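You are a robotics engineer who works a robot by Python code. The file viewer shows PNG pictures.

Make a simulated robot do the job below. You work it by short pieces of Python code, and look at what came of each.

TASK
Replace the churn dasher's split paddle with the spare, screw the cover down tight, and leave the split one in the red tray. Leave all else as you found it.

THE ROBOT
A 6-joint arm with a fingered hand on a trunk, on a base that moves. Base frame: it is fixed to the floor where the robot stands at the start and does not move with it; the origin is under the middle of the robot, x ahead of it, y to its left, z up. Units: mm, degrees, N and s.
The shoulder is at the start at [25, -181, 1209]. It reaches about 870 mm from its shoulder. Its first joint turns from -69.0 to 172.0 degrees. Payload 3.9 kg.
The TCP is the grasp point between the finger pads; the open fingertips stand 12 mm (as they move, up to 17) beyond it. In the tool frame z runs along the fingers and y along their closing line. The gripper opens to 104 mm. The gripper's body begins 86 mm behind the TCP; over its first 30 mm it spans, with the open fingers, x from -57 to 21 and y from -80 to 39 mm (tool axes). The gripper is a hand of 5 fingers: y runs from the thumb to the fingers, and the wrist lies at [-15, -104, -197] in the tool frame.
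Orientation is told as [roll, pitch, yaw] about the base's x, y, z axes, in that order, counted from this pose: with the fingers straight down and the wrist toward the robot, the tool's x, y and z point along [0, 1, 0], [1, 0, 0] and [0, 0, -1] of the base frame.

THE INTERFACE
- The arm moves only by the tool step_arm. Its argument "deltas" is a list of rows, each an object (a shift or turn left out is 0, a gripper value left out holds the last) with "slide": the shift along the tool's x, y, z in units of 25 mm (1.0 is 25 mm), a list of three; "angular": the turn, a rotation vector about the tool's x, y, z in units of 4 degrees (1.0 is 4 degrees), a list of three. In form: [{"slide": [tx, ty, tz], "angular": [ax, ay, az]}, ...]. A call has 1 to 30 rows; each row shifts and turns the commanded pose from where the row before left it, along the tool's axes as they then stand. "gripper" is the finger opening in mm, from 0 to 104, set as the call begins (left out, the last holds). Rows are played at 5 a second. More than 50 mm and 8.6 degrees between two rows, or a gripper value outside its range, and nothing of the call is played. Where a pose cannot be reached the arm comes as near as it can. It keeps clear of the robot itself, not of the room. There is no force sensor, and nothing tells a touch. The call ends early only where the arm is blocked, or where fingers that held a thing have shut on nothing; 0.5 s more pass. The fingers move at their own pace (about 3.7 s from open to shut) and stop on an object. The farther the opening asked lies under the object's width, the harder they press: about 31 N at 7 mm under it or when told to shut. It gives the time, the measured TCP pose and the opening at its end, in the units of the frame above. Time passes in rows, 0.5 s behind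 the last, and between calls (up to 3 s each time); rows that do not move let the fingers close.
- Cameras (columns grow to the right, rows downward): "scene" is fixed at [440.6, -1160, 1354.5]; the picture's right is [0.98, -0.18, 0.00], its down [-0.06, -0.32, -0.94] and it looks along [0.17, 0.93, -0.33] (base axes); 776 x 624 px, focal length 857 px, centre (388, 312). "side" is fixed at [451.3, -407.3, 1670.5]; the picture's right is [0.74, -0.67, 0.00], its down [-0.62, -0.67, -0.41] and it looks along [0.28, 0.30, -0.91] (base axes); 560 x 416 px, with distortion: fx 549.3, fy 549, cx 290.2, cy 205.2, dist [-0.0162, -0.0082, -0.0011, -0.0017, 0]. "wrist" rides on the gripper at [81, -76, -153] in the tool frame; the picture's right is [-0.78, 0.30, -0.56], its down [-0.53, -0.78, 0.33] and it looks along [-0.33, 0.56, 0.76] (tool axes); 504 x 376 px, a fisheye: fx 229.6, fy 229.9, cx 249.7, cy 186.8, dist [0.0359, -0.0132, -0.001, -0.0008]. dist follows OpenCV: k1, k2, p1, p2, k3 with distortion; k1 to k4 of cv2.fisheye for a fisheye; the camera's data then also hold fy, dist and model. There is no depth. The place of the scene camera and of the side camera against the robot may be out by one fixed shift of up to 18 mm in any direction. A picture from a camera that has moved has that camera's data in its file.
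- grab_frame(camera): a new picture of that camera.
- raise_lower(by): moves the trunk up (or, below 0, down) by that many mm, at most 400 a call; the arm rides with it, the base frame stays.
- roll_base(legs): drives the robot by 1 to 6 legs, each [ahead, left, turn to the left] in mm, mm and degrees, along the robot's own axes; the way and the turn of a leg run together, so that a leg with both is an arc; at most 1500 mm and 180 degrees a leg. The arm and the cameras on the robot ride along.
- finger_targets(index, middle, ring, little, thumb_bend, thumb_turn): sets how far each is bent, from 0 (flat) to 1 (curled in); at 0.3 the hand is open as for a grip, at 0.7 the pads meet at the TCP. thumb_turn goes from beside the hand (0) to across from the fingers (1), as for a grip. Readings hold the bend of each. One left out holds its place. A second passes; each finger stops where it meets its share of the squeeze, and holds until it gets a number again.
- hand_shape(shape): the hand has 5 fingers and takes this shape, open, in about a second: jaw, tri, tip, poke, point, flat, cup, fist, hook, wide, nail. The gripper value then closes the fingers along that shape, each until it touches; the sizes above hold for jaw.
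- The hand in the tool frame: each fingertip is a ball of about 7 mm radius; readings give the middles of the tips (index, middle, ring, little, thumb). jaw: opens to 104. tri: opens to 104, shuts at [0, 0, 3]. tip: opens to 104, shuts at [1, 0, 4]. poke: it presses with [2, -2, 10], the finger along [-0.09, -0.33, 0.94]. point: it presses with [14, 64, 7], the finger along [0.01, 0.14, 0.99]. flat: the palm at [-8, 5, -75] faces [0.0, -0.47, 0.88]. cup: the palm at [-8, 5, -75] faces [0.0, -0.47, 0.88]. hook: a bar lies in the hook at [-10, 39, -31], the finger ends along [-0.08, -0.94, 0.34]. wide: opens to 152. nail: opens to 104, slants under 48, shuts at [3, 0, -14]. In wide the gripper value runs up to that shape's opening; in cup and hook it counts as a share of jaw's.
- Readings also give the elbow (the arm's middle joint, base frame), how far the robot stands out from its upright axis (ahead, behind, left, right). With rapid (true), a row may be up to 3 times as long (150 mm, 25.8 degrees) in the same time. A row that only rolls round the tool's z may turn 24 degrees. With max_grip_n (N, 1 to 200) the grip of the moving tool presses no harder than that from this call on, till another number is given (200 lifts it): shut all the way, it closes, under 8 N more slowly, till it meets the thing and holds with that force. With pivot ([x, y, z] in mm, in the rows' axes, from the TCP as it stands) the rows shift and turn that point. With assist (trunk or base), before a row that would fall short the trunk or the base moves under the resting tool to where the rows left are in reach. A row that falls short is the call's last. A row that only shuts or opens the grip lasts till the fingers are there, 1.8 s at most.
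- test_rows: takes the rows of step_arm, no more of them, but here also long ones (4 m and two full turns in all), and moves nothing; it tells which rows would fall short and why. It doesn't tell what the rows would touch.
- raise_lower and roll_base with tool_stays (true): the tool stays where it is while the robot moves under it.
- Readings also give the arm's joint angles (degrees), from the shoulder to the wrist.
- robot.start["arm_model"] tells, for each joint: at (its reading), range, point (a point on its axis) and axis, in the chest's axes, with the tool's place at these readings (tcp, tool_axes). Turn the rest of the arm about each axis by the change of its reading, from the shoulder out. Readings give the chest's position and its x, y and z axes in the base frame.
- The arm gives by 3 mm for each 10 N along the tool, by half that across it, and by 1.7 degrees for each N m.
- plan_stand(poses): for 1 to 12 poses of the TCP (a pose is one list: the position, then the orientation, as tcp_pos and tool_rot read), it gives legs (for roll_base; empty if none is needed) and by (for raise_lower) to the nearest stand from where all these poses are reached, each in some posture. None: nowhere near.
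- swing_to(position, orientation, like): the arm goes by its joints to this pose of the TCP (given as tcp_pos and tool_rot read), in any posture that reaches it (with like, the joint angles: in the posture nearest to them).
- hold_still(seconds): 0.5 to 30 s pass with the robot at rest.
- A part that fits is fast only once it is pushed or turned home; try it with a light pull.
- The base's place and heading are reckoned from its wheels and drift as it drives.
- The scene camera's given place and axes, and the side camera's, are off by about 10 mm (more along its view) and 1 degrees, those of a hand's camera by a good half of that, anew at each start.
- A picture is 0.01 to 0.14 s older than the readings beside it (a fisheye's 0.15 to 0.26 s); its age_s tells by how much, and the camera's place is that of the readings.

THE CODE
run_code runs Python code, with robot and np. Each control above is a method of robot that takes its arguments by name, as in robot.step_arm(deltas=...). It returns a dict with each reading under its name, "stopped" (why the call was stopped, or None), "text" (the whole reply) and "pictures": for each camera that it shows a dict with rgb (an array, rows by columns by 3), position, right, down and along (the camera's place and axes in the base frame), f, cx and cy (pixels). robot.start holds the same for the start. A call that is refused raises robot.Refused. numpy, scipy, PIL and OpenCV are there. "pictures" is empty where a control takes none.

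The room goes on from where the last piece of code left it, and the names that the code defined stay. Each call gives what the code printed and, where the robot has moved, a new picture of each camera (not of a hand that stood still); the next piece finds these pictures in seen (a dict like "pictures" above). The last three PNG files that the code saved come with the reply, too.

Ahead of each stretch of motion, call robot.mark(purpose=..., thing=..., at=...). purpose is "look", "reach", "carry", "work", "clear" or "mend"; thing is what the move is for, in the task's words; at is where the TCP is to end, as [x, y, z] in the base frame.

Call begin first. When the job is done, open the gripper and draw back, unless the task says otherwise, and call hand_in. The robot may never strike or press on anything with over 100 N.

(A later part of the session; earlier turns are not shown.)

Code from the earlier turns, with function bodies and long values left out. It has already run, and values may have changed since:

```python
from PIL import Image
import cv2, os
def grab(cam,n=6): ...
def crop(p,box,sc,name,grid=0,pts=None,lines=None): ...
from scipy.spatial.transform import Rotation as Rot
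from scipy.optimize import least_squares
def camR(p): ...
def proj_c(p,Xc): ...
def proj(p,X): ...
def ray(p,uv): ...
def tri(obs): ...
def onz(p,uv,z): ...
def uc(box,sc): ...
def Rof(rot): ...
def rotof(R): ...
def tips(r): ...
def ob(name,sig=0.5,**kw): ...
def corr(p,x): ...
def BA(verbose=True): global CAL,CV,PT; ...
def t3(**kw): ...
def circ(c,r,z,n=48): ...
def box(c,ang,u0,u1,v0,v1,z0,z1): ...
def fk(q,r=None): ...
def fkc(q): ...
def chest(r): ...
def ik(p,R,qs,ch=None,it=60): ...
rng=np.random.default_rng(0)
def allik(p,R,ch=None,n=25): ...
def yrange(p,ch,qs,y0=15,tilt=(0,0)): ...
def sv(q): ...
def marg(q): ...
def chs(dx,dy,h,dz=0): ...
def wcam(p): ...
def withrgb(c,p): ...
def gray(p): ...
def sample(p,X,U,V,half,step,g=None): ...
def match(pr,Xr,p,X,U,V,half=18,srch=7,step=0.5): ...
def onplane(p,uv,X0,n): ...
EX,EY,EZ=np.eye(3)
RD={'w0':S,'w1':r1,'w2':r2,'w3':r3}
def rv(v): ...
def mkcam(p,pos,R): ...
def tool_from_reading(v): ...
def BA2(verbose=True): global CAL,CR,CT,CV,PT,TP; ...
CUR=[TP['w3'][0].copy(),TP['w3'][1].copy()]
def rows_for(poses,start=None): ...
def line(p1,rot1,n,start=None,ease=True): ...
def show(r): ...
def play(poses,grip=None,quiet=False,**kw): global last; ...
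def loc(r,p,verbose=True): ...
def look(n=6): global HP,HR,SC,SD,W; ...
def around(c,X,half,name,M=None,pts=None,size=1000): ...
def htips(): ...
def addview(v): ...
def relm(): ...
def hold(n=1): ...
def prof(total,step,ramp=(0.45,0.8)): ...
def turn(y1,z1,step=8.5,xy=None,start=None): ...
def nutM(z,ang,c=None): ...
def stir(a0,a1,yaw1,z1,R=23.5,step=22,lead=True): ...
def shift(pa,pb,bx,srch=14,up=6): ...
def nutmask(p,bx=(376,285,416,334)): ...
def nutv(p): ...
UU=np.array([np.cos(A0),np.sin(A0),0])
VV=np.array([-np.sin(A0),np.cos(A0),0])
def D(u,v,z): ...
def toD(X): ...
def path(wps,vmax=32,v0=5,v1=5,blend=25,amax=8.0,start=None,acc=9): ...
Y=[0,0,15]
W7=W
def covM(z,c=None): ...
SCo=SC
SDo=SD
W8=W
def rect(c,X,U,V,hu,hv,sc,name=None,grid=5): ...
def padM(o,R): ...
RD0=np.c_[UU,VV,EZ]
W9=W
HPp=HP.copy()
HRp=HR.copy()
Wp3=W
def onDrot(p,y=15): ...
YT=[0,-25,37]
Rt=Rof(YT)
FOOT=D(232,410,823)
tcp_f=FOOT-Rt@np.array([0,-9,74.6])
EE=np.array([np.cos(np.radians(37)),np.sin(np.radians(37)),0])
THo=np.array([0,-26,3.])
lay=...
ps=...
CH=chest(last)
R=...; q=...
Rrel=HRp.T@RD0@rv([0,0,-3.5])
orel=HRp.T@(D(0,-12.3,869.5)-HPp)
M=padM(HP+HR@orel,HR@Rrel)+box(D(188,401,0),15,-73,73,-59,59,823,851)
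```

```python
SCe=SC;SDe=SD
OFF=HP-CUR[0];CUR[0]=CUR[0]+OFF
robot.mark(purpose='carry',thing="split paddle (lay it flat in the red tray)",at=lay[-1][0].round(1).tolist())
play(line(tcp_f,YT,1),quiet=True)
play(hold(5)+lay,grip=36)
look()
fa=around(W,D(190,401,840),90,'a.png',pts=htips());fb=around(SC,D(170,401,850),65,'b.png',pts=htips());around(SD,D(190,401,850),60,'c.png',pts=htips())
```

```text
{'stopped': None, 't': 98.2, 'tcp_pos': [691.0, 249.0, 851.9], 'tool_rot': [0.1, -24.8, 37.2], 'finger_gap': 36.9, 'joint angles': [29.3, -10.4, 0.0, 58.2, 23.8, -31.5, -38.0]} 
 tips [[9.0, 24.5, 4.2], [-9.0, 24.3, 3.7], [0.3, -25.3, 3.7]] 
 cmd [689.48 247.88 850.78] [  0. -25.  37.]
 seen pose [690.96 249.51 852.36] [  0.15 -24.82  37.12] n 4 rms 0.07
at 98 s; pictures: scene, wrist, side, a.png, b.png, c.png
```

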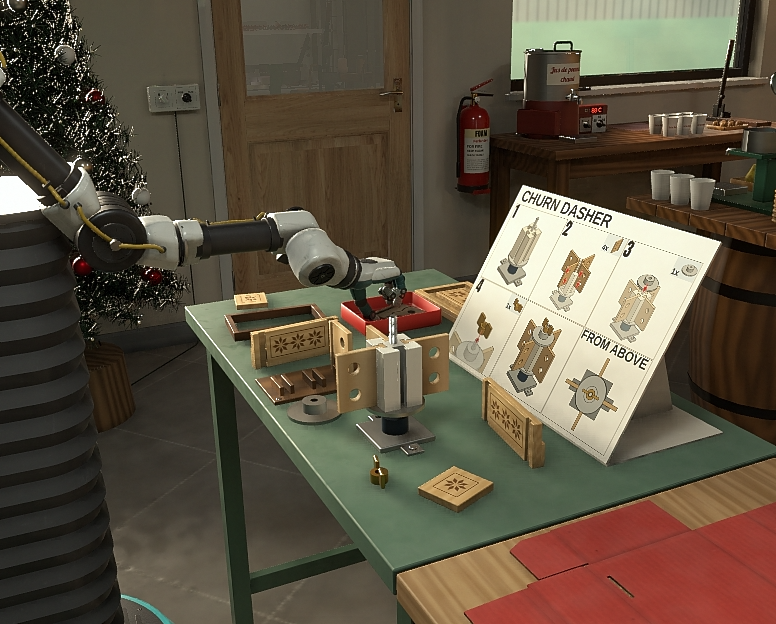

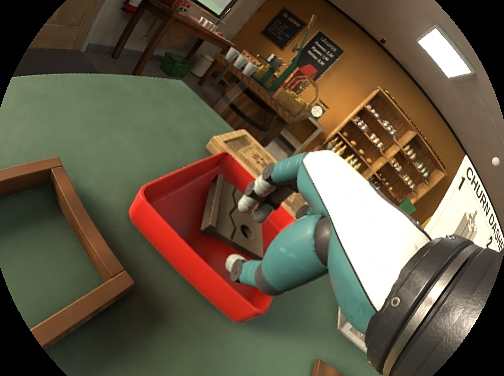

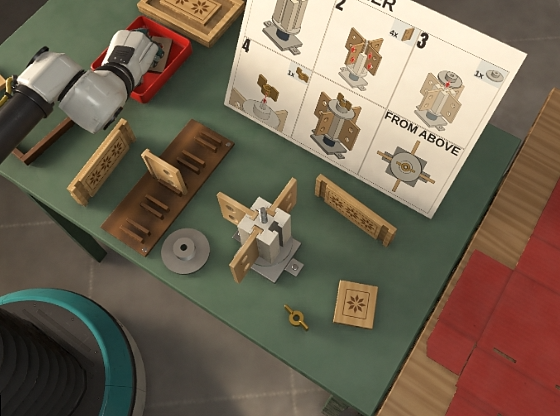

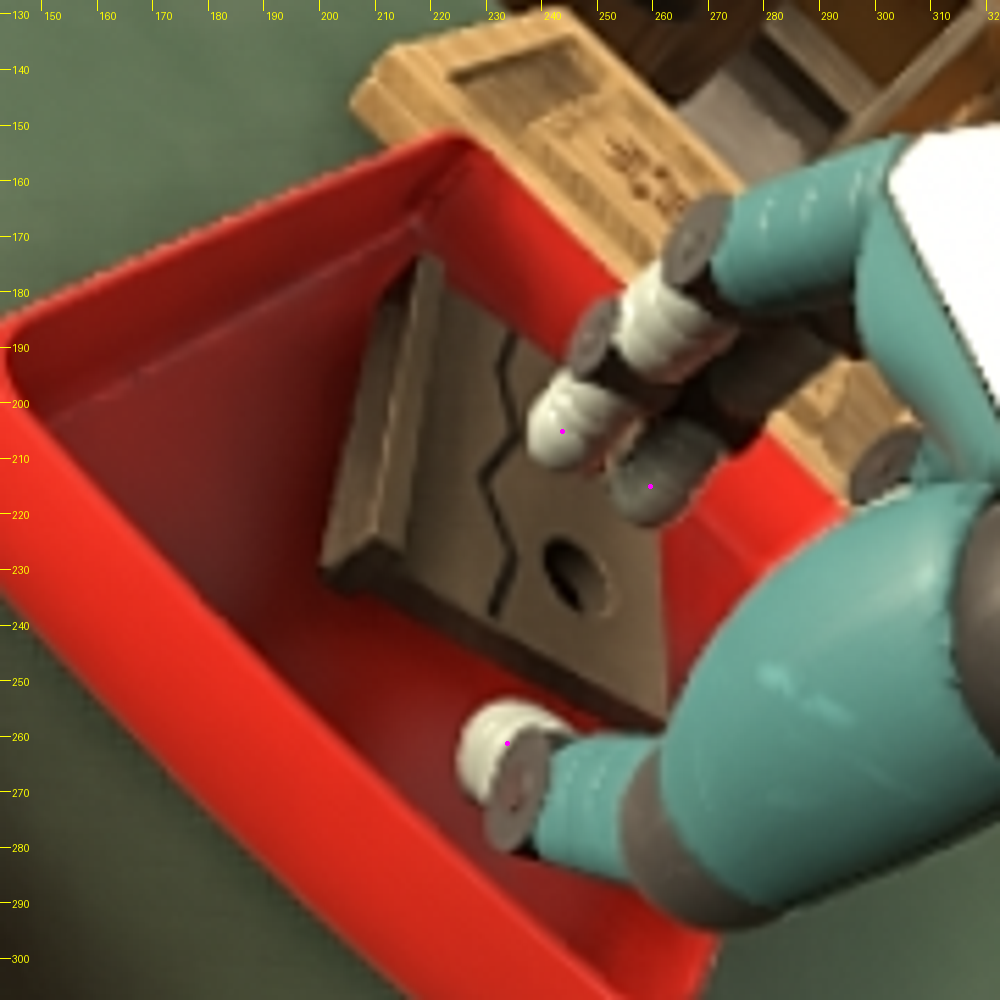

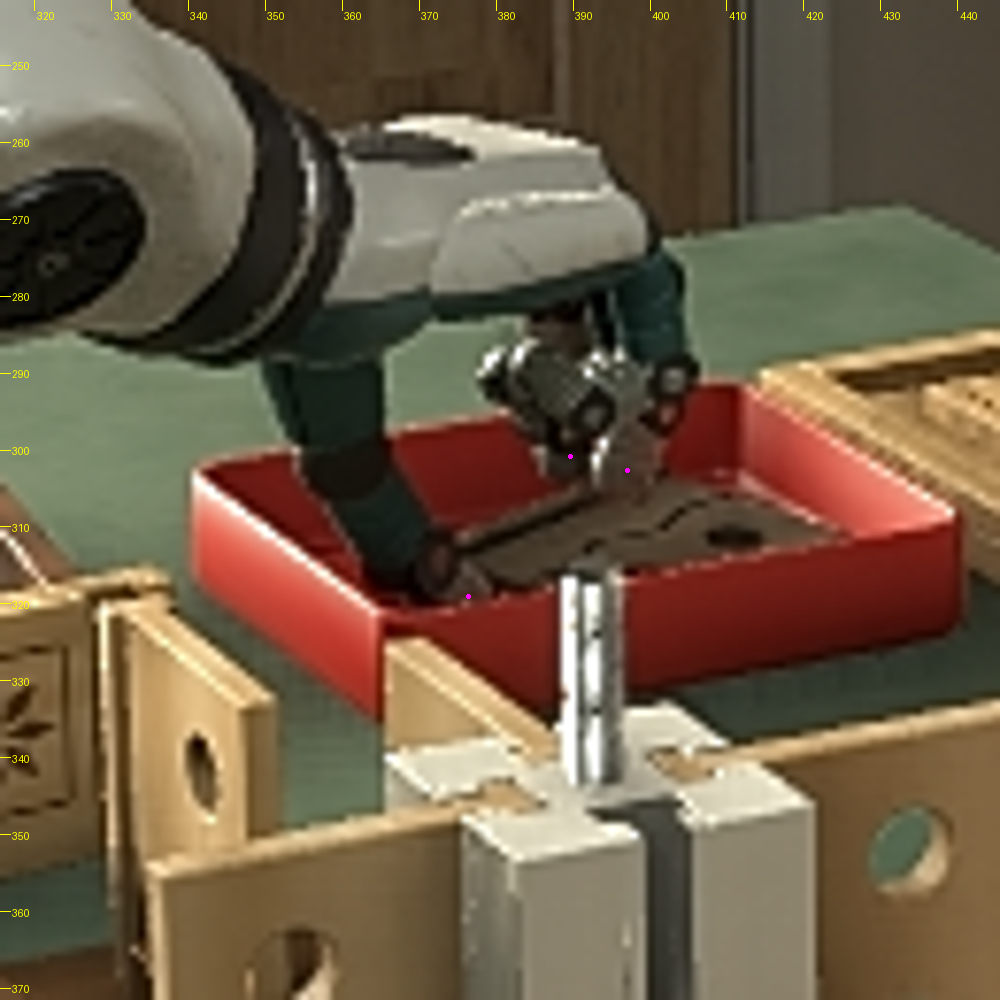

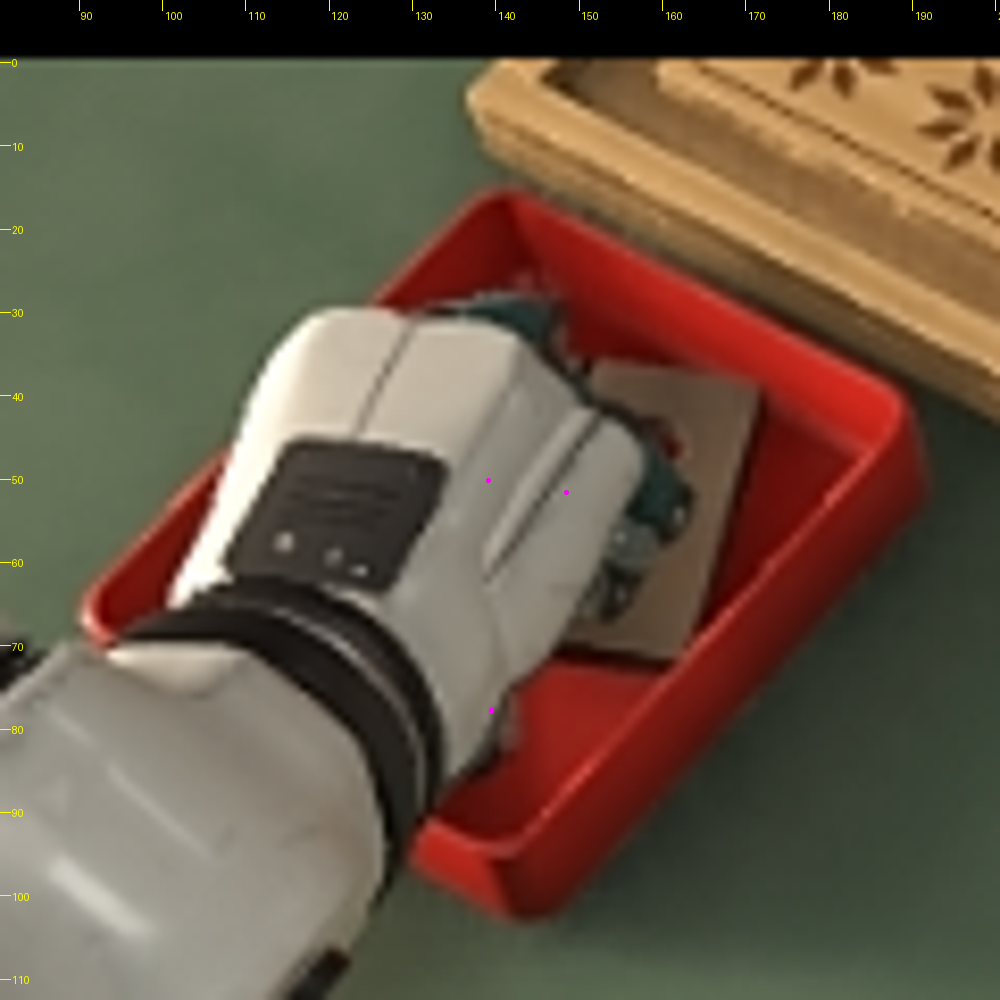

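```python
def hitbox(o,d_,lo,hi):
    with np.errstate(divide='ignore',invalid='ignore'):
        t1=(lo-o)/d_;t2=(hi-o)/d_
    tn=np.minimum(t1,t2).max(1);tf=np.maximum(t1,t2).min(1);return (tf>np.maximum(tn,0))
def polyedges(q,z0,z1):
    E=[]
    for i in range(len(q)):
        a,b=q[i],q[(i+1)%len(q)]
        E+=[((*a,z0),(*b,z0)),((*a,z1),(*b,z1)),((*a,z0),(*a,z1))]
    return E
def samp(E,step=1.5,m=1.5):
    X=[];T_=[]
    for a,b in E:
        a=np.array(a,float);b=np.array(b,float);L=np.linalg.norm(b-a)
        if L<2*m+1: continue
        for s_ in np.linspace(m,L-m,max(2,int(L/step))): X.append(a+(b-a)*s_/L);T_.append((b-a)/L)
    return np.array(X),np.array(T_)
PL=66.3
PAD=dict(S=samp(polyedges([(-7,0),(7,0),(7,-6),(4,-6),(4,-PL),(-4,-PL),(-4,-6),(-7,-6)],0,80)),B=[([-7,-6,0],[7,0,80]),([-4,-PL,0],[4,0,80])])
def handspheres(HP,HR,r):
    t=np.array(r['fingertips']);L=[]
    for k in(0,1): L+=[(t[k]+np.array([0,1,-1.1])*a,9.5) for a in range(0,24,4)]+[(t[k]+[0,22,-25-a],11) for a in range(0,60,8)]
    L+=[(t[4]+np.array([0,-.45,-1])*a,10.5+a*.1) for a in range(0,100,5)]
    L+=[(np.array([x,y,z],float),11) for x in(-25,-38) for y in(-8,5,20) for z in(-32,-48)]
    return np.array([HP+HR@c for c,_ in L]),np.array([r_ for _,r_ in L])
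def visible(c,Mo,o,R,hs=None,occ=()):
    X=Mo['S'][0];cp_=R.T@(c['position']-o);d_=cp_-X;v=np.ones(len(X),bool)
    for lo,hi in Mo['B']: v&=~hitbox(X,d_,np.array(lo)+.05,np.array(hi)-.05)
    Xw=o+X@R.T;dw=c['position']-Xw;L=np.linalg.norm(dw,axis=1);dw/=L[:,None]
    if hs is not None:
        for cc,rr in zip(*hs):
            t=((cc-Xw)*dw).sum(1);v&=~((np.linalg.norm(cc-Xw-t[:,None]*dw,axis=1)<rr)&(t>-2)&(t<L))
    for oo,RR,lo,hi in occ: v&=~hitbox((Xw-oo)@RR,dw@RR,np.array(lo),np.array(hi))
    return v
def lin(c):
    if '_lin' not in c or c['_lin'][0] is not c['rgb']: c['_lin']=(c['rgb'],((c['rgb']/255.)**1.5).astype(np.float32))
    return c['_lin'][1]
def edgeobs(c,Xw,Tw,rng_):
    u=proj(c,Xw);t=proj(c,Xw+Tw*.5)-u;t/=np.linalg.norm(t,axis=1)[:,None];n=np.c_[-t[:,1],t[:,0]]
    s_=np.arange(-rng_-.5,rng_+.51,.125);Q=(u[:,None]+s_[None,:,None]*n[:,None]).astype(np.float32)
    pr=cv2.remap(lin(c),Q[...,0],Q[...,1],cv2.INTER_CUBIC)
    g=np.linalg.norm(pr[:,8:]-pr[:,:-8],axis=2);sm=s_[4:-4];i=g.argmax(1)
    rel=g.max(1)/(np.linalg.norm(pr.mean(1),axis=1)+.03)
    ok=(i>0)&(i<len(sm)-1)&(rel>0.1)
    return u+sm[i][:,None]*n,n,ok
def fit(Mo,o,R,views,prior=(5,5,5,5,5,5),rngs=(3,2,1.5,1.2,1.2),piv=None,verbose=True):
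    o0,R0_=o.copy(),R.copy();x=np.zeros(6);X,T_=Mo['S'];piv=X.mean(0) if piv is None else np.array(piv,float)
    def pose(x): Rn=R0_@rv(x[3:]);return o0+R0_@(piv+x[:3])-Rn@piv,Rn
    for rg in rngs:
        o,R=pose(x);O=[]
        for c,hs,occ in views:
            v=visible(c,Mo,o,R,hs,occ)
            if v.sum()<3: continue
            q,n,ok=edgeobs(c,o+X[v]@R.T,T_[v]@R.T,rg);O.append((c,X[v][ok],q[ok],n[ok]))
        def f(x):
            o,R=pose(x);return np.concatenate([((proj(c,o+Xv@R.T)-q)*n).sum(1)/.3 for c,Xv,q,n in O]+[x/np.array(prior)])
        so=least_squares(f,x,loss='cauchy' if rg<2 else 'soft_l1');x=so.x
    if verbose: print(' fit n',[len(a[1]) for a in O],'median px %.2f'%(np.median(np.abs(so.fun[:-6]))*.3))
    return pose(x)
def desc(o,R): print(' root-bottom',toD(o),'tip-bottom',toD(o+R@[0,-PL,0]),'root-top',toD(o+R@[0,0,80]),'rot(u,v,z)',Rot.from_matrix(RD0.T@R).as_rotvec(degrees=True))
print(toD(PT['spRootT']),toD(PT['spTipT']))
o=PT['spRootT']-[0,0,80];rackocc=[(D(0,0,0),RD0,[-2,168,820],[26,216,843])]
oS,RS=fit(PAD,o,RD0,[(W8,None,rackocc),(SDe,None,rackocc),(CV['w3'],None,rackocc),(SCe,None,rackocc+[(D(0,0,0),RD0,[-80,-5,860],[0,5,951])])]);desc(oS,RS)
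oP,RP=fit(PAD,D(0,-12.3,869.5),RD0,[(c,None,[(D(0,0,0),RD0,[-28,-28,860],[28,28,949])]) for c in(SCo,SDo,W7)]+[(W9,handspheres(W9['position']-camR(W9)@CR.T@CT,camR(W9)@CR.T,RD['w9']),[(D(0,0,0),RD0,[-28,-28,860],[28,28,949])])]);desc(oP,RP)
around(W8,oS+RS@[0,-33,40],65,'a.png',M=padM(oS,RS));around(SDe,oS+RS@[0,-33,40],35,'b.png',M=padM(oS,RS))
im=Image.new('RGB',(1400,700));im.paste(rect(SDe,D(0,0,950),-VV,-UU,35,35,10),(0,0));im.paste(rect(SCe,D(0,0,950),-VV,-UU,35,35,10),(700,0));im.save('c.png')
```

```text
[ 12.11 236.69 905.32] [ 11.81 170.85 906.1 ]
 fit n [303, 318, 320, 254] median px 0.18
 root-bottom [ 11.91 237.08 825.54] tip-bottom [ 11.38 170.78 825.5 ] root-top [ 11.57 237.03 905.54] rot(u,v,z) [ 0.04 -0.24 -0.46]
 fit n [224, 214, 149, 87] median px 0.29
 root-bottom [  0.69 -13.13 869.3 ] tip-bottom [ -0.84 -79.41 869.15] root-top [  0.   -13.28 949.29] rot(u,v,z) [ 0.12 -0.49 -1.32]
at 98 s; pictures: a.png, b.png, c.png
```

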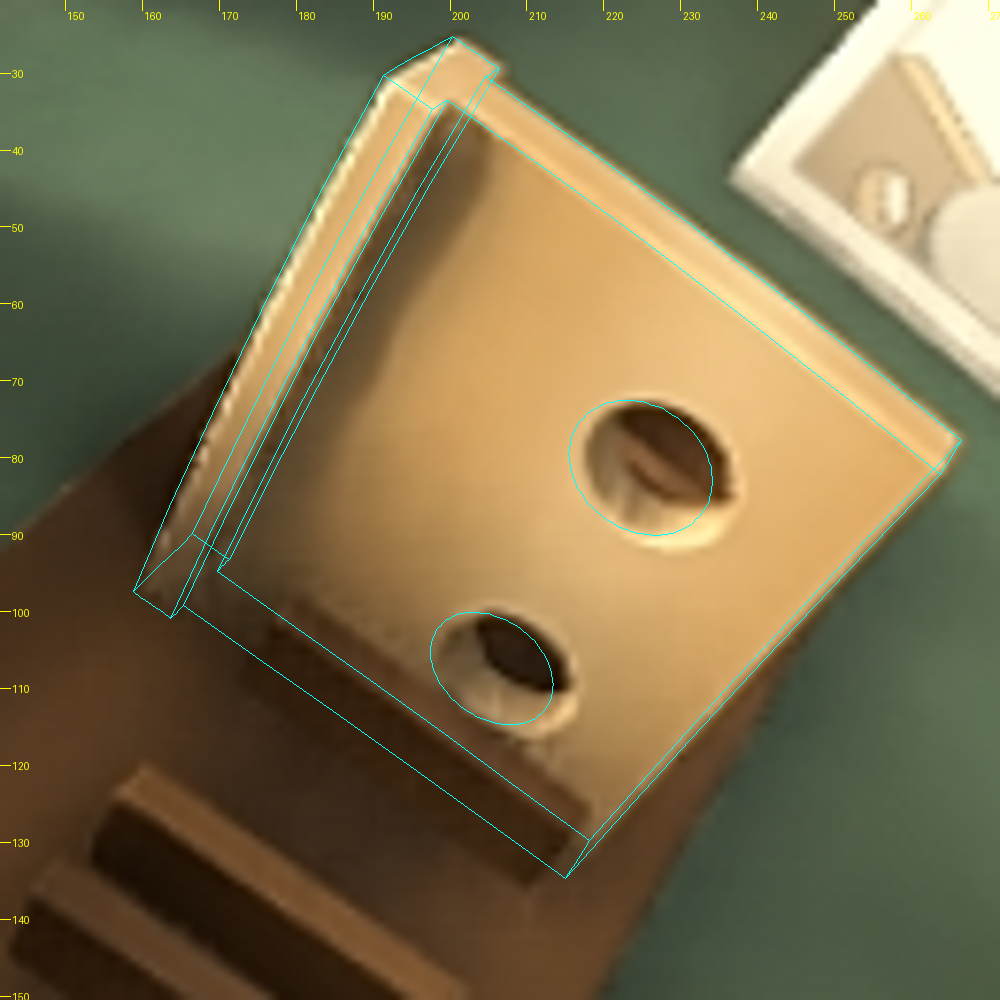

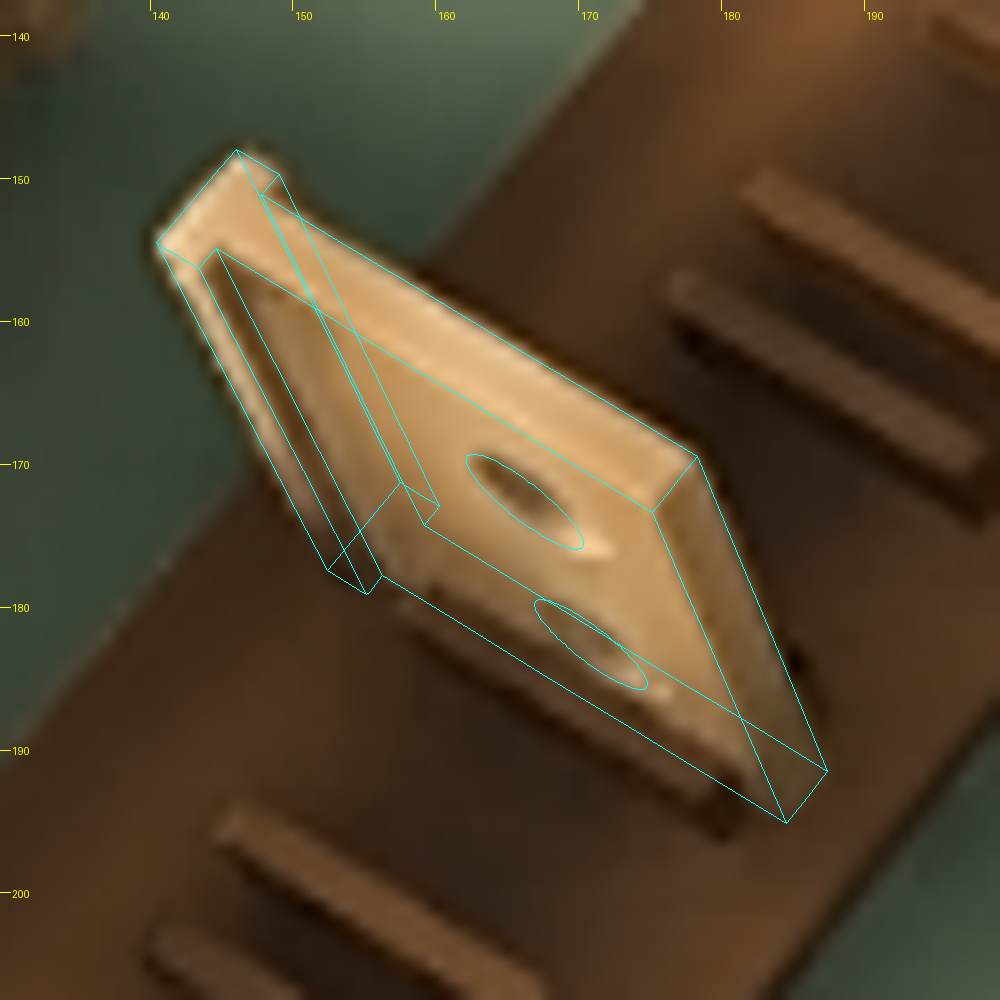

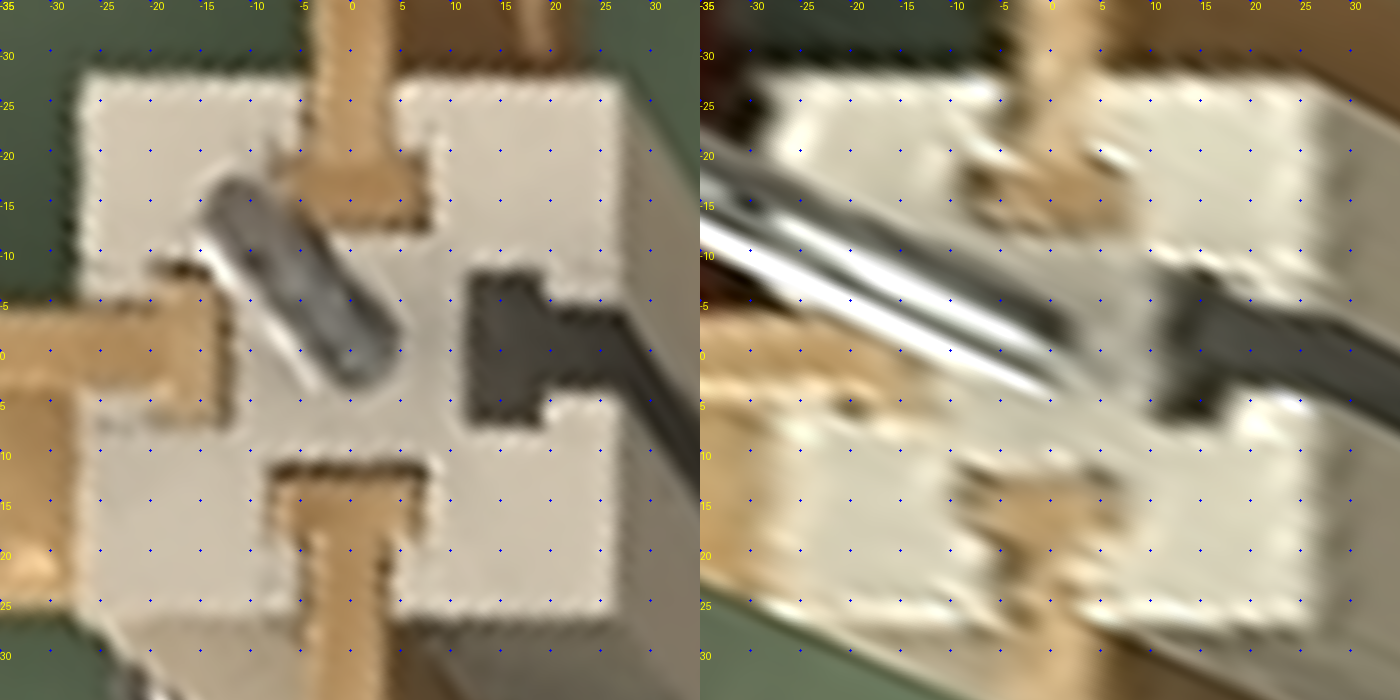

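```python
PL=66.0
def padM(o,R):
    q=[(-7,0),(7,0),(7,-6),(4,-6),(4,-PL),(-4,-PL),(-4,-6),(-7,-6),(-7,0)]
    L=[np.array([(a,b,z) for a,b in q]) for z in(0,80)]+[np.array([(a,b,0),(a,b,80)]) for a,b in q[:-1]]
    t=np.linspace(0,2*np.pi,25)
    L+=[np.c_[np.full(25,-4),-44.7+8*np.cos(t),z+8*np.sin(t)] for z in(22,58)]
    def dens(l): return np.vstack([np.linspace(l[i],l[i+1],6) for i in range(len(l)-1)])
    return [o+dens(l)@R.T for l in L]
PAD=dict(S=samp(polyedges([(-7,0),(7,0),(7,-6),(4,-6),(4,-PL),(-4,-PL),(-4,-6),(-7,-6)],0,80)),B=[([-7,-6,0],[7,0,80]),([-4,-PL,0],[4,0,80])])
CUR[0]=CUR[0]-OFF
Y2=[0,0,17]
tg=D(13.2,202.3,900.5)
robot.mark(purpose='reach',thing="spare paddle",at=tg.round(1).tolist())
ps=path([(CUR[0]+[0,0,85],YT),(D(13.2,202.3,965),Y2),(tg,Y2)],blend=[40,35],v1=3)
tt=robot.test_rows(deltas=rows_for(ps))['text'];print(tt)
assert 'every row' in tt
play(ps,grip=30)
look()
M=padM(oS,RS)
fa=around(W,oS+[0,0,60],55,'a.png',M=M,pts=htips());fb=around(SC,HP,50,'b.png',M=M,pts=htips());print(toD(HP))
```

```text
every row is in reach
fingertips at the last pose, as now bent (base frame): [[607.0, 47.0, 895.0], [612.0, 30.0, 895.0], [586.0, 5.0, 955.0], [589.0, -5.0, 961.0], [561.0, 24.0, 896.0]]
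{'stopped': None, 't': 101.6, 'tcp_pos': [586.4, 31.2, 899.2], 'tool_rot': [-0.2, -0.1, 17.4], 'finger_gap': 29.7, 'joint angles': [11.9, 3.9, 0.0, 99.8, 6.2, -74.5, -3.7]} 
 tips [[9.5, 21.9, 4.2], [-9.1, 22.4, 4.4], [-0.2, -23.2, 3.2]] 
 cmd [586.69  31.92 900.5 ] [ 0.  0. 17.]
 seen pose [586.76  31.98 899.89] [-0.16 -0.17 17.42] n 23 rms 0.19
[ 13.28 202.33 899.89]
at 102 s; pictures: scene, wrist, side, a.png, b.png
```

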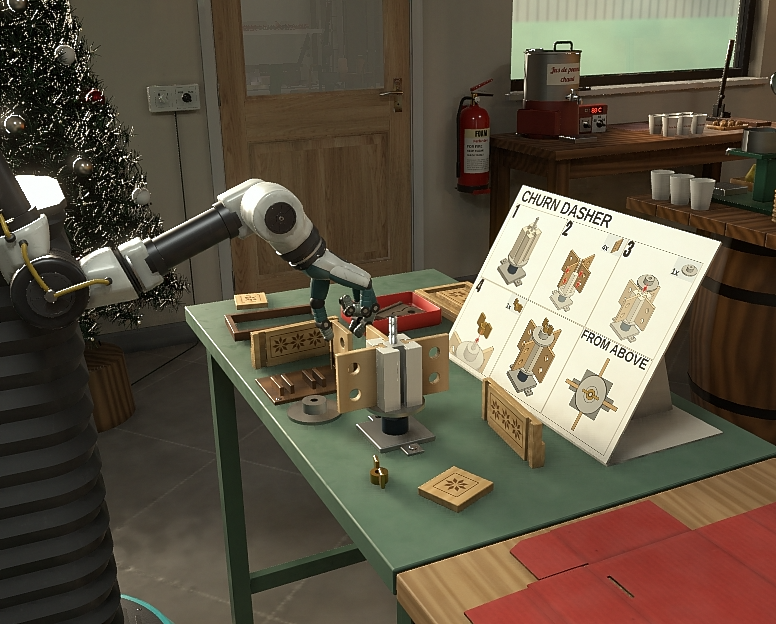

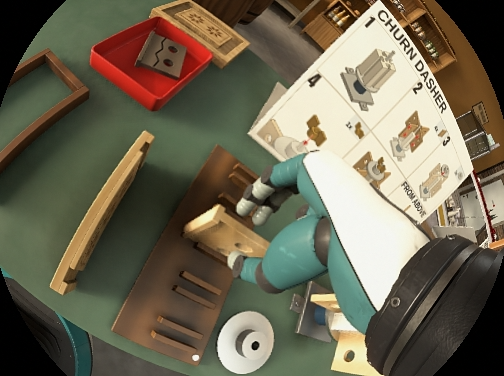

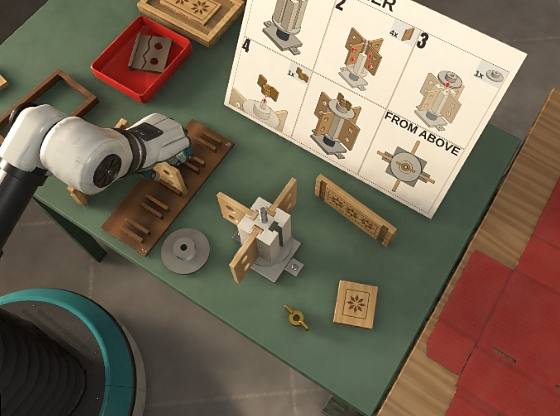

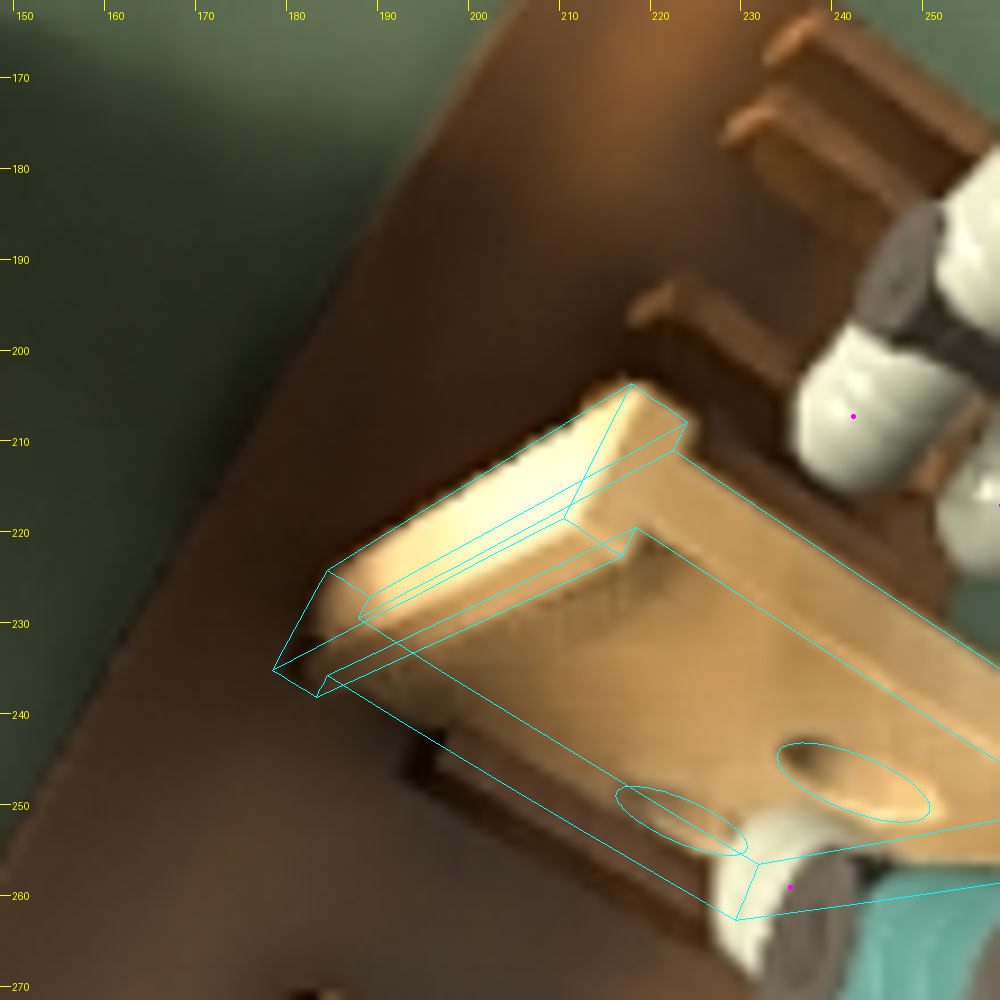

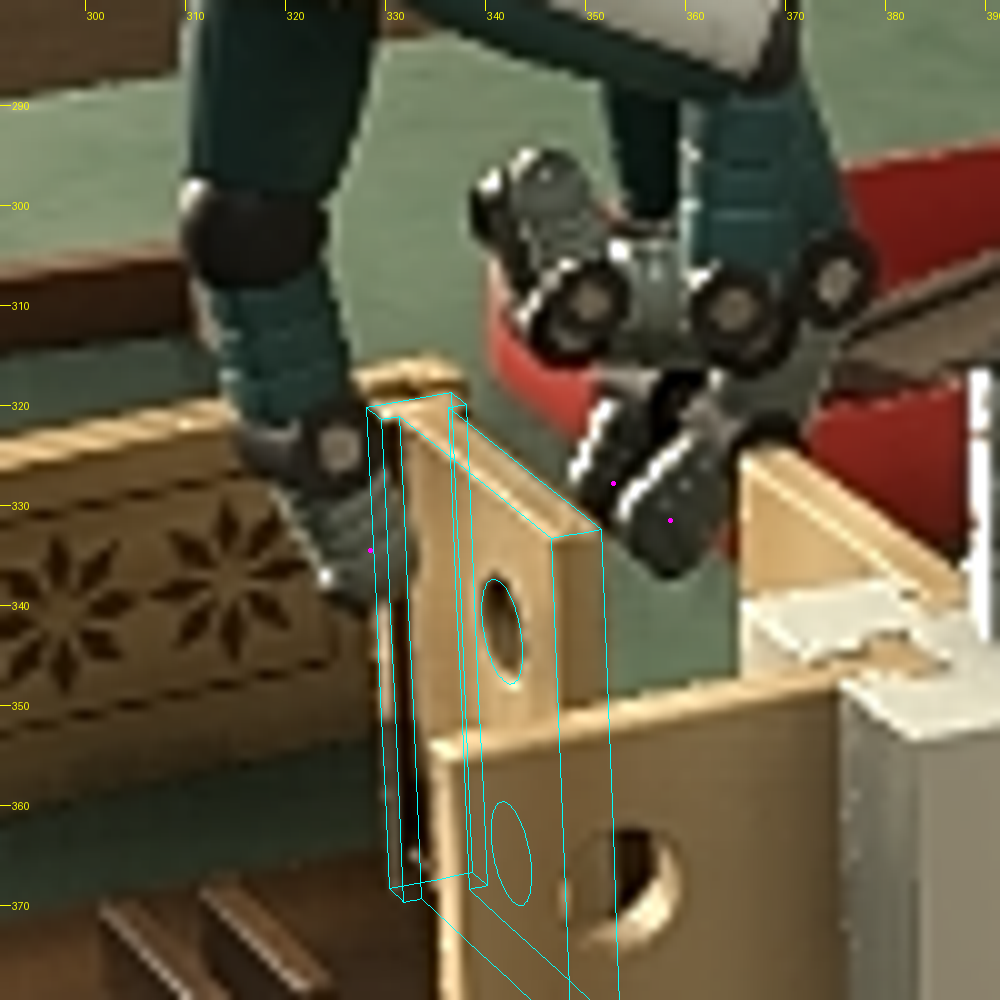

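```python
addview('w12')
play(hold(7),grip=0,max_grip_n=18)
assert last['finger_gap']>1
look();print(toD(HP))
tg=D(1.5,-49,1076)
robot.mark(purpose='carry',thing="spare paddle",at=tg.round(1).tolist())
ps=path([(CUR[0]+[0,0,150],Y2),(D(8,110,1080),Y2),(tg,Y2)],blend=[70,30],v0=4,v1=3)
play(ps+hold(1))
look();print(toD(HP))
hs=handspheres(HP,HR,last)
o,R=fit(PAD,HP+HR@orel,HR@Rrel,[(W,hs,[]),(SC,hs,[])]);desc(o,R)
M=padM(o,R)
fa=around(W,o+R@[0,-20,40],55,'a.png',M=M,pts=htips());fb=around(SC,o+R@[0,-33,30],60,'b.png',M=M,pts=htips())
around(SC,o+R@[0,-20,0],25,'c.png')
```

```text
{'stopped': None, 't': 104.4, 'tcp_pos': [586.5, 30.3, 898.9], 'tool_rot': [-0.3, -0.1, 17.2], 'finger_gap': 0.5, 'joint angles': [11.9, 3.9, 0.0, 99.9, 6.0, -74.5, -3.6]} 
 tips [[10.6, 5.6, 4.9], [-7.9, 5.9, 3.3], [-0.3, -12.3, 3.7]] 
 cmd [586.69  31.92 900.5 ] [ 0.  0. 17.]
Traceback (most recent call last):
  File "code50", line 4, in <module>
    assert last['finger_gap']>1
           ^^^^^^^^^^^^^^^^^^^^
AssertionError
at 104 s; pictures: scene, wrist, side
```

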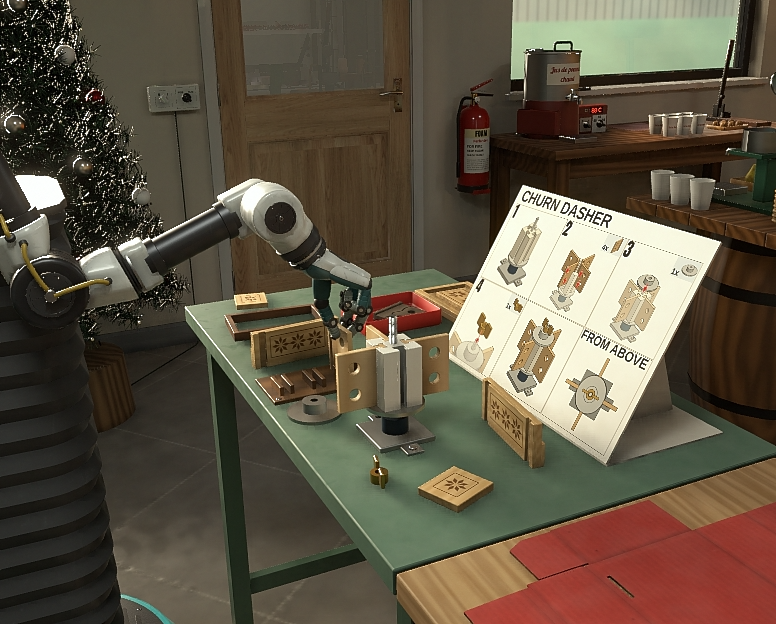

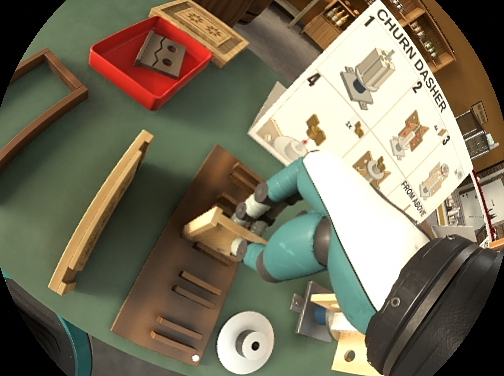

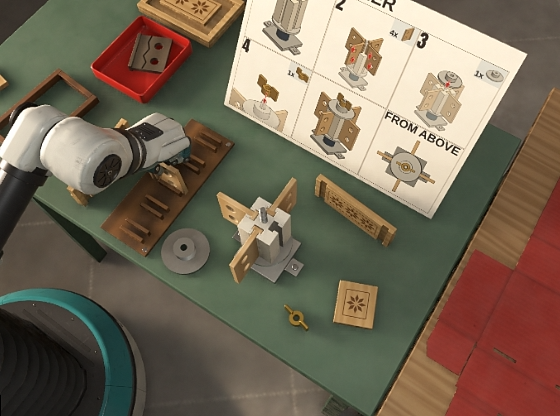

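```python
tg=D(1.5,-49,1076)
robot.mark(purpose='carry',thing="spare paddle",at=tg.round(1).tolist())
ps=path([(CUR[0]+[0,0,150],Y2),(D(8,110,1080),Y2),(tg,Y2)],blend=[70,30],v0=4,v1=3)
play(ps+[ps[-1]])
look();print(toD(HP))
hs=handspheres(HP,HR,last)
o,R=fit(PAD,HP+HR@orel,HR@Rrel,[(W,hs,[]),(SC,hs,[])]);desc(o,R)
M=padM(o,R)
fa=around(W,o+R@[0,-20,40],55,'a.png',M=M,pts=htips());fb=around(SC,o+R@[0,-33,30],60,'b.png',M=M,pts=htips())
around(SC,o+R@[0,-20,0],25,'c.png')
```

```text
{'stopped': None, 't': 108.1, 'tcp_pos': [641.0, -212.4, 1076.8], 'tool_rot': [-0.1, -0.1, 17.3], 'finger_gap': 0.9, 'joint angles': [22.4, 53.5, 0.0, 95.0, 55.0, -78.1, -0.1]} 
 tips [[4.8, 6.0, 5.0], [-8.0, 6.6, 3.9], [-0.3, -12.3, 3.7]] 
 cmd [ 640.43 -213.84 1076.  ] [ 0.  0. 17.]
 seen pose [ 640.6  -211.16 1075.92] [ 0.02  0.   17.3 ] n 24 rms 0.09
[   2.36  -46.45 1075.92]
 fit n [123, 283] median px 0.21
 root-bottom [  -4.38  -13.42 1001.57] tip-bottom [  -0.71  -79.32 1001.76] root-top [  -1.18  -13.01 1081.51] rot(u,v,z) [-0.23  2.3   3.18]
at 108 s; pictures: scene, wrist, side, a.png, b.png, c.png
```

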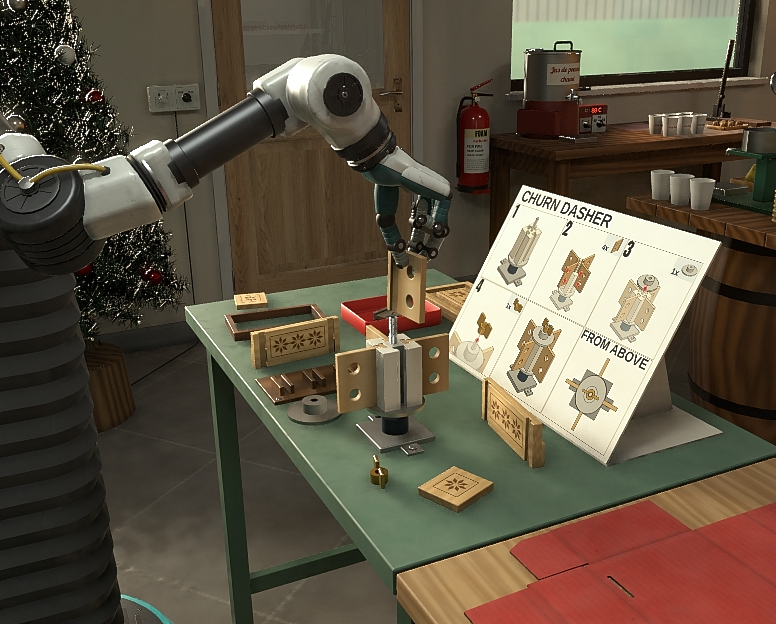

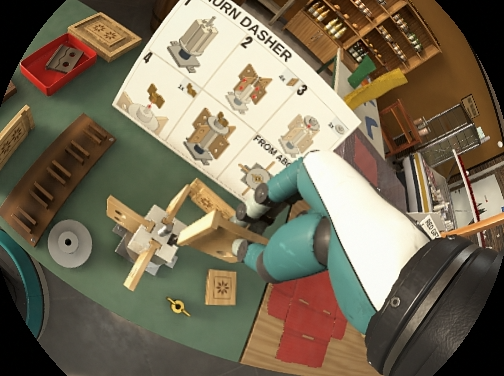

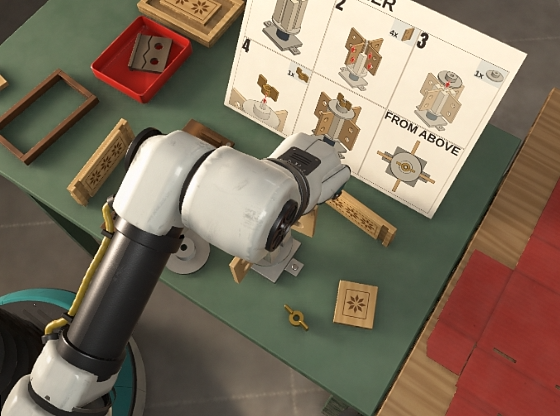

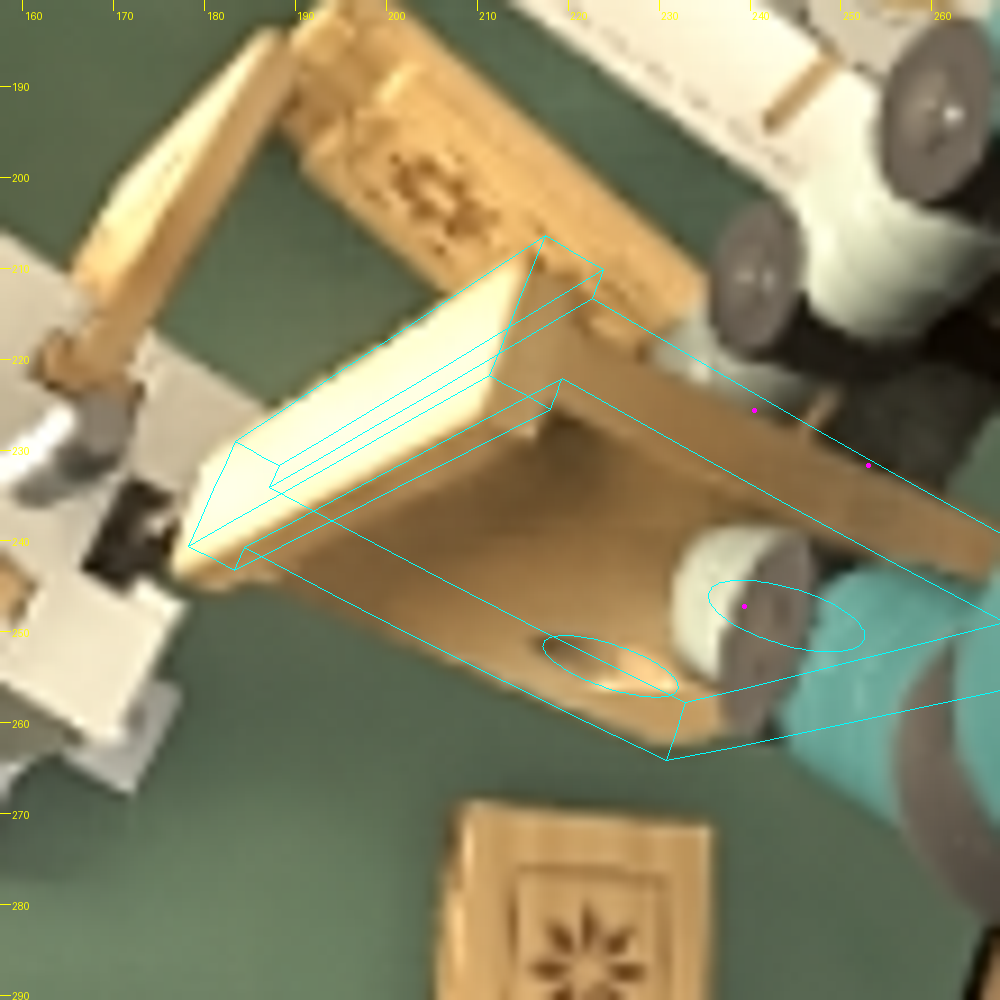

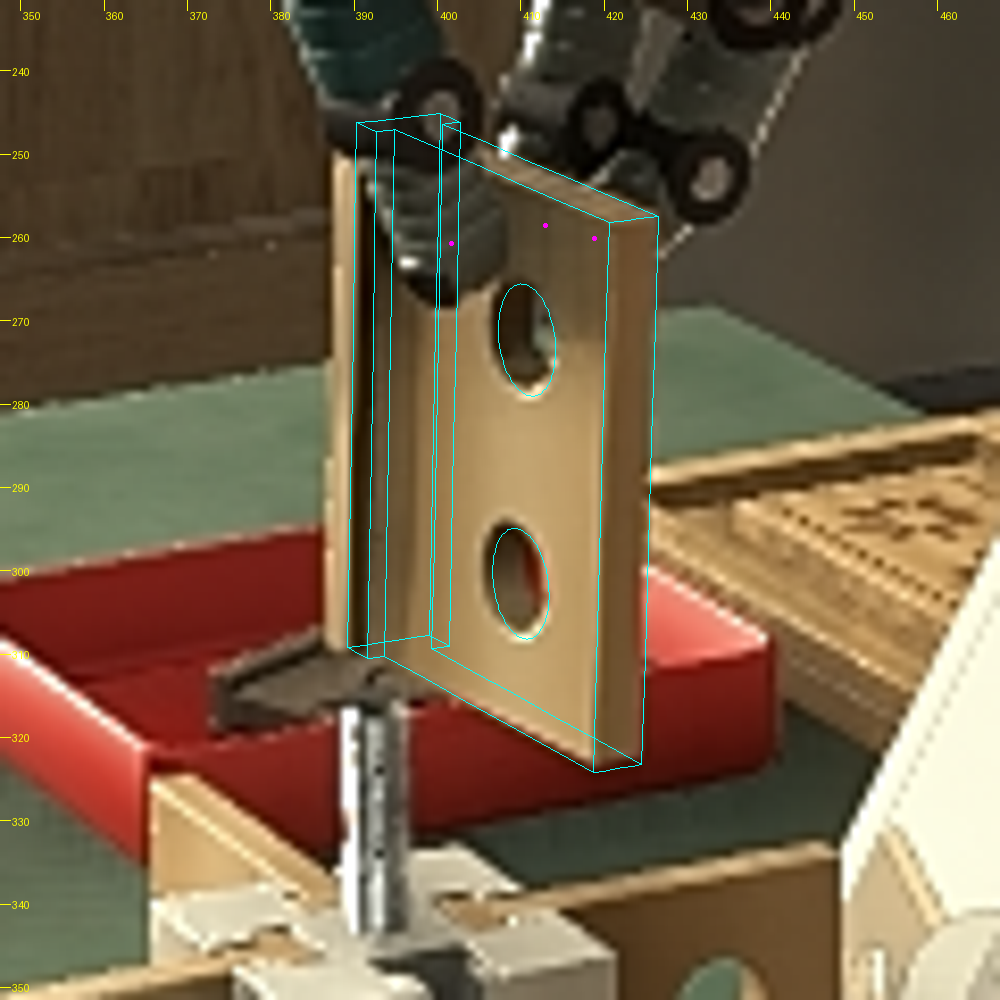

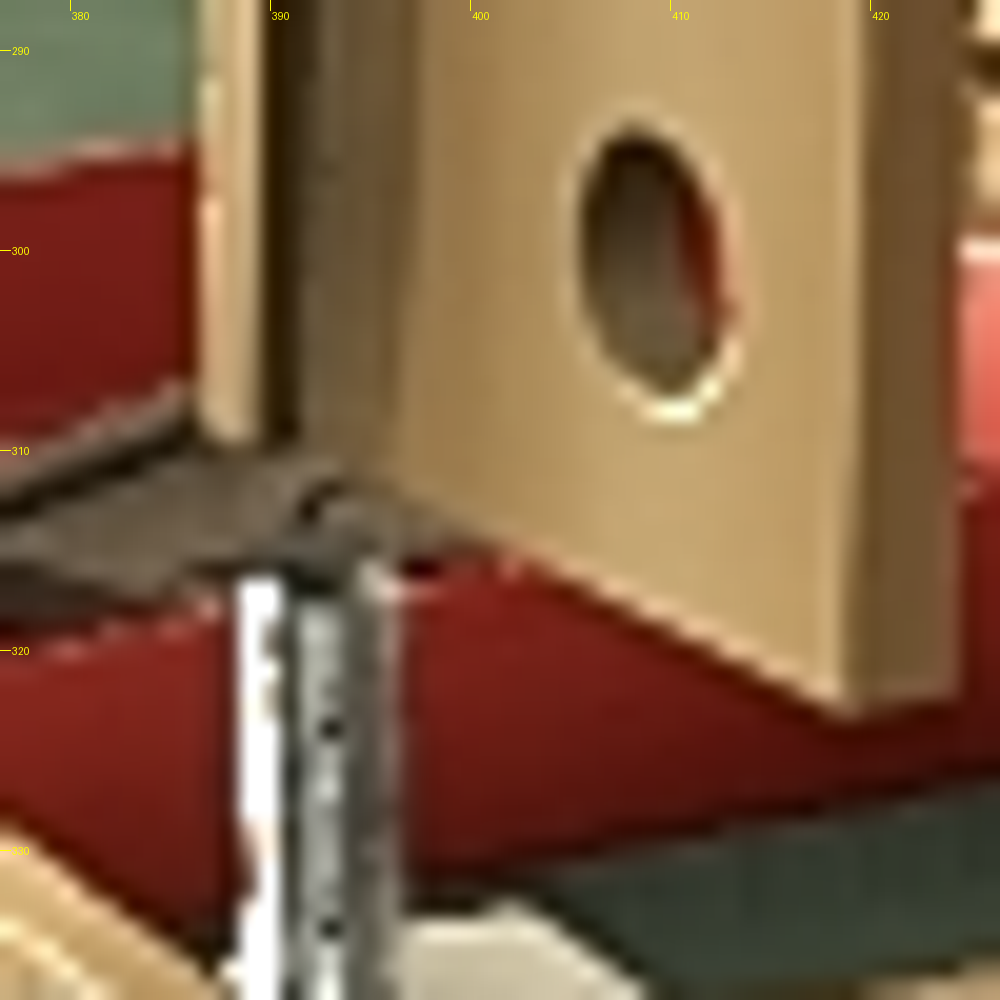

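```python
def score(Mo,o,R,views):
    X,T_=Mo['S'];tot=0
    for c,hs,occ in views:
        v=visible(c,Mo,o,R,hs,occ);Xw=o+X[v]@R.T
        if v.sum()<3: continue
        q,n,ok=edgeobs(c,Xw,T_[v]@R.T,1.5);e=((proj(c,Xw)-q)*n).sum(1);tot+=(np.exp(-(e/.4)**2)*ok).sum()
    return tot
def mfit(Mo,o,R,views,n=14,sd=(1.5,1.5,.7,.7,1.5,2.5)):
    piv=Mo['S'][0].mean(0);out=[]
    for i in range(n):
        x=rng.normal(size=6)*sd*(i>0);Rn=R@rv(x[3:]);on=o+R@(piv+x[:3])-Rn@piv
        a=fit(Mo,on,Rn,views,verbose=False,rngs=(2.5,2,1.5,1.2,1.2,1.2));out.append((score(Mo,*a,views),a))
    out.sort(key=lambda a:-a[0]);print(' scores',[int(a[0]) for a in out]);return out[0][1]
o,R=mfit(PAD,o-3.5*UU,R@rv([0,0,3.5]),[(W,hs,[]),(SC,hs,[])]);desc(o,R)
M=padM(o,R)
fa=around(W,o+R@[0,-30,60],60,'a.png',M=M,pts=htips());fb=around(SC,o+R@[0,-33,50],60,'b.png',M=M,pts=htips())
im=Image.new('RGB',(1400,700))
for i,c in enumerate((Wp3,W)): im.paste(Image.fromarray(c['rgb']).crop((200,160,310,270)).resize((700,700),Image.BICUBIC),(700*i,0))
im.save('c.png');print(last['bend'],RD['w10']['bend'])
```

```text
scores [325, 324, 323, 323, 323, 322, 322, 322, 321, 320, 319, 319, 319, 267]
 root-bottom [  -7.67  -11.84 1002.72] tip-bottom [   0.21  -77.36 1001.84] root-top [  -4.67  -12.55 1082.66] rot(u,v,z) [0.64 2.11 6.87]
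[0.69, 0.7, 1.0, 1.0, 0.67, 1.0] [0.7, 0.7, 1.0, 1.0, 0.67, 1.0]
at 108 s; pictures: a.png, b.png, c.png
```

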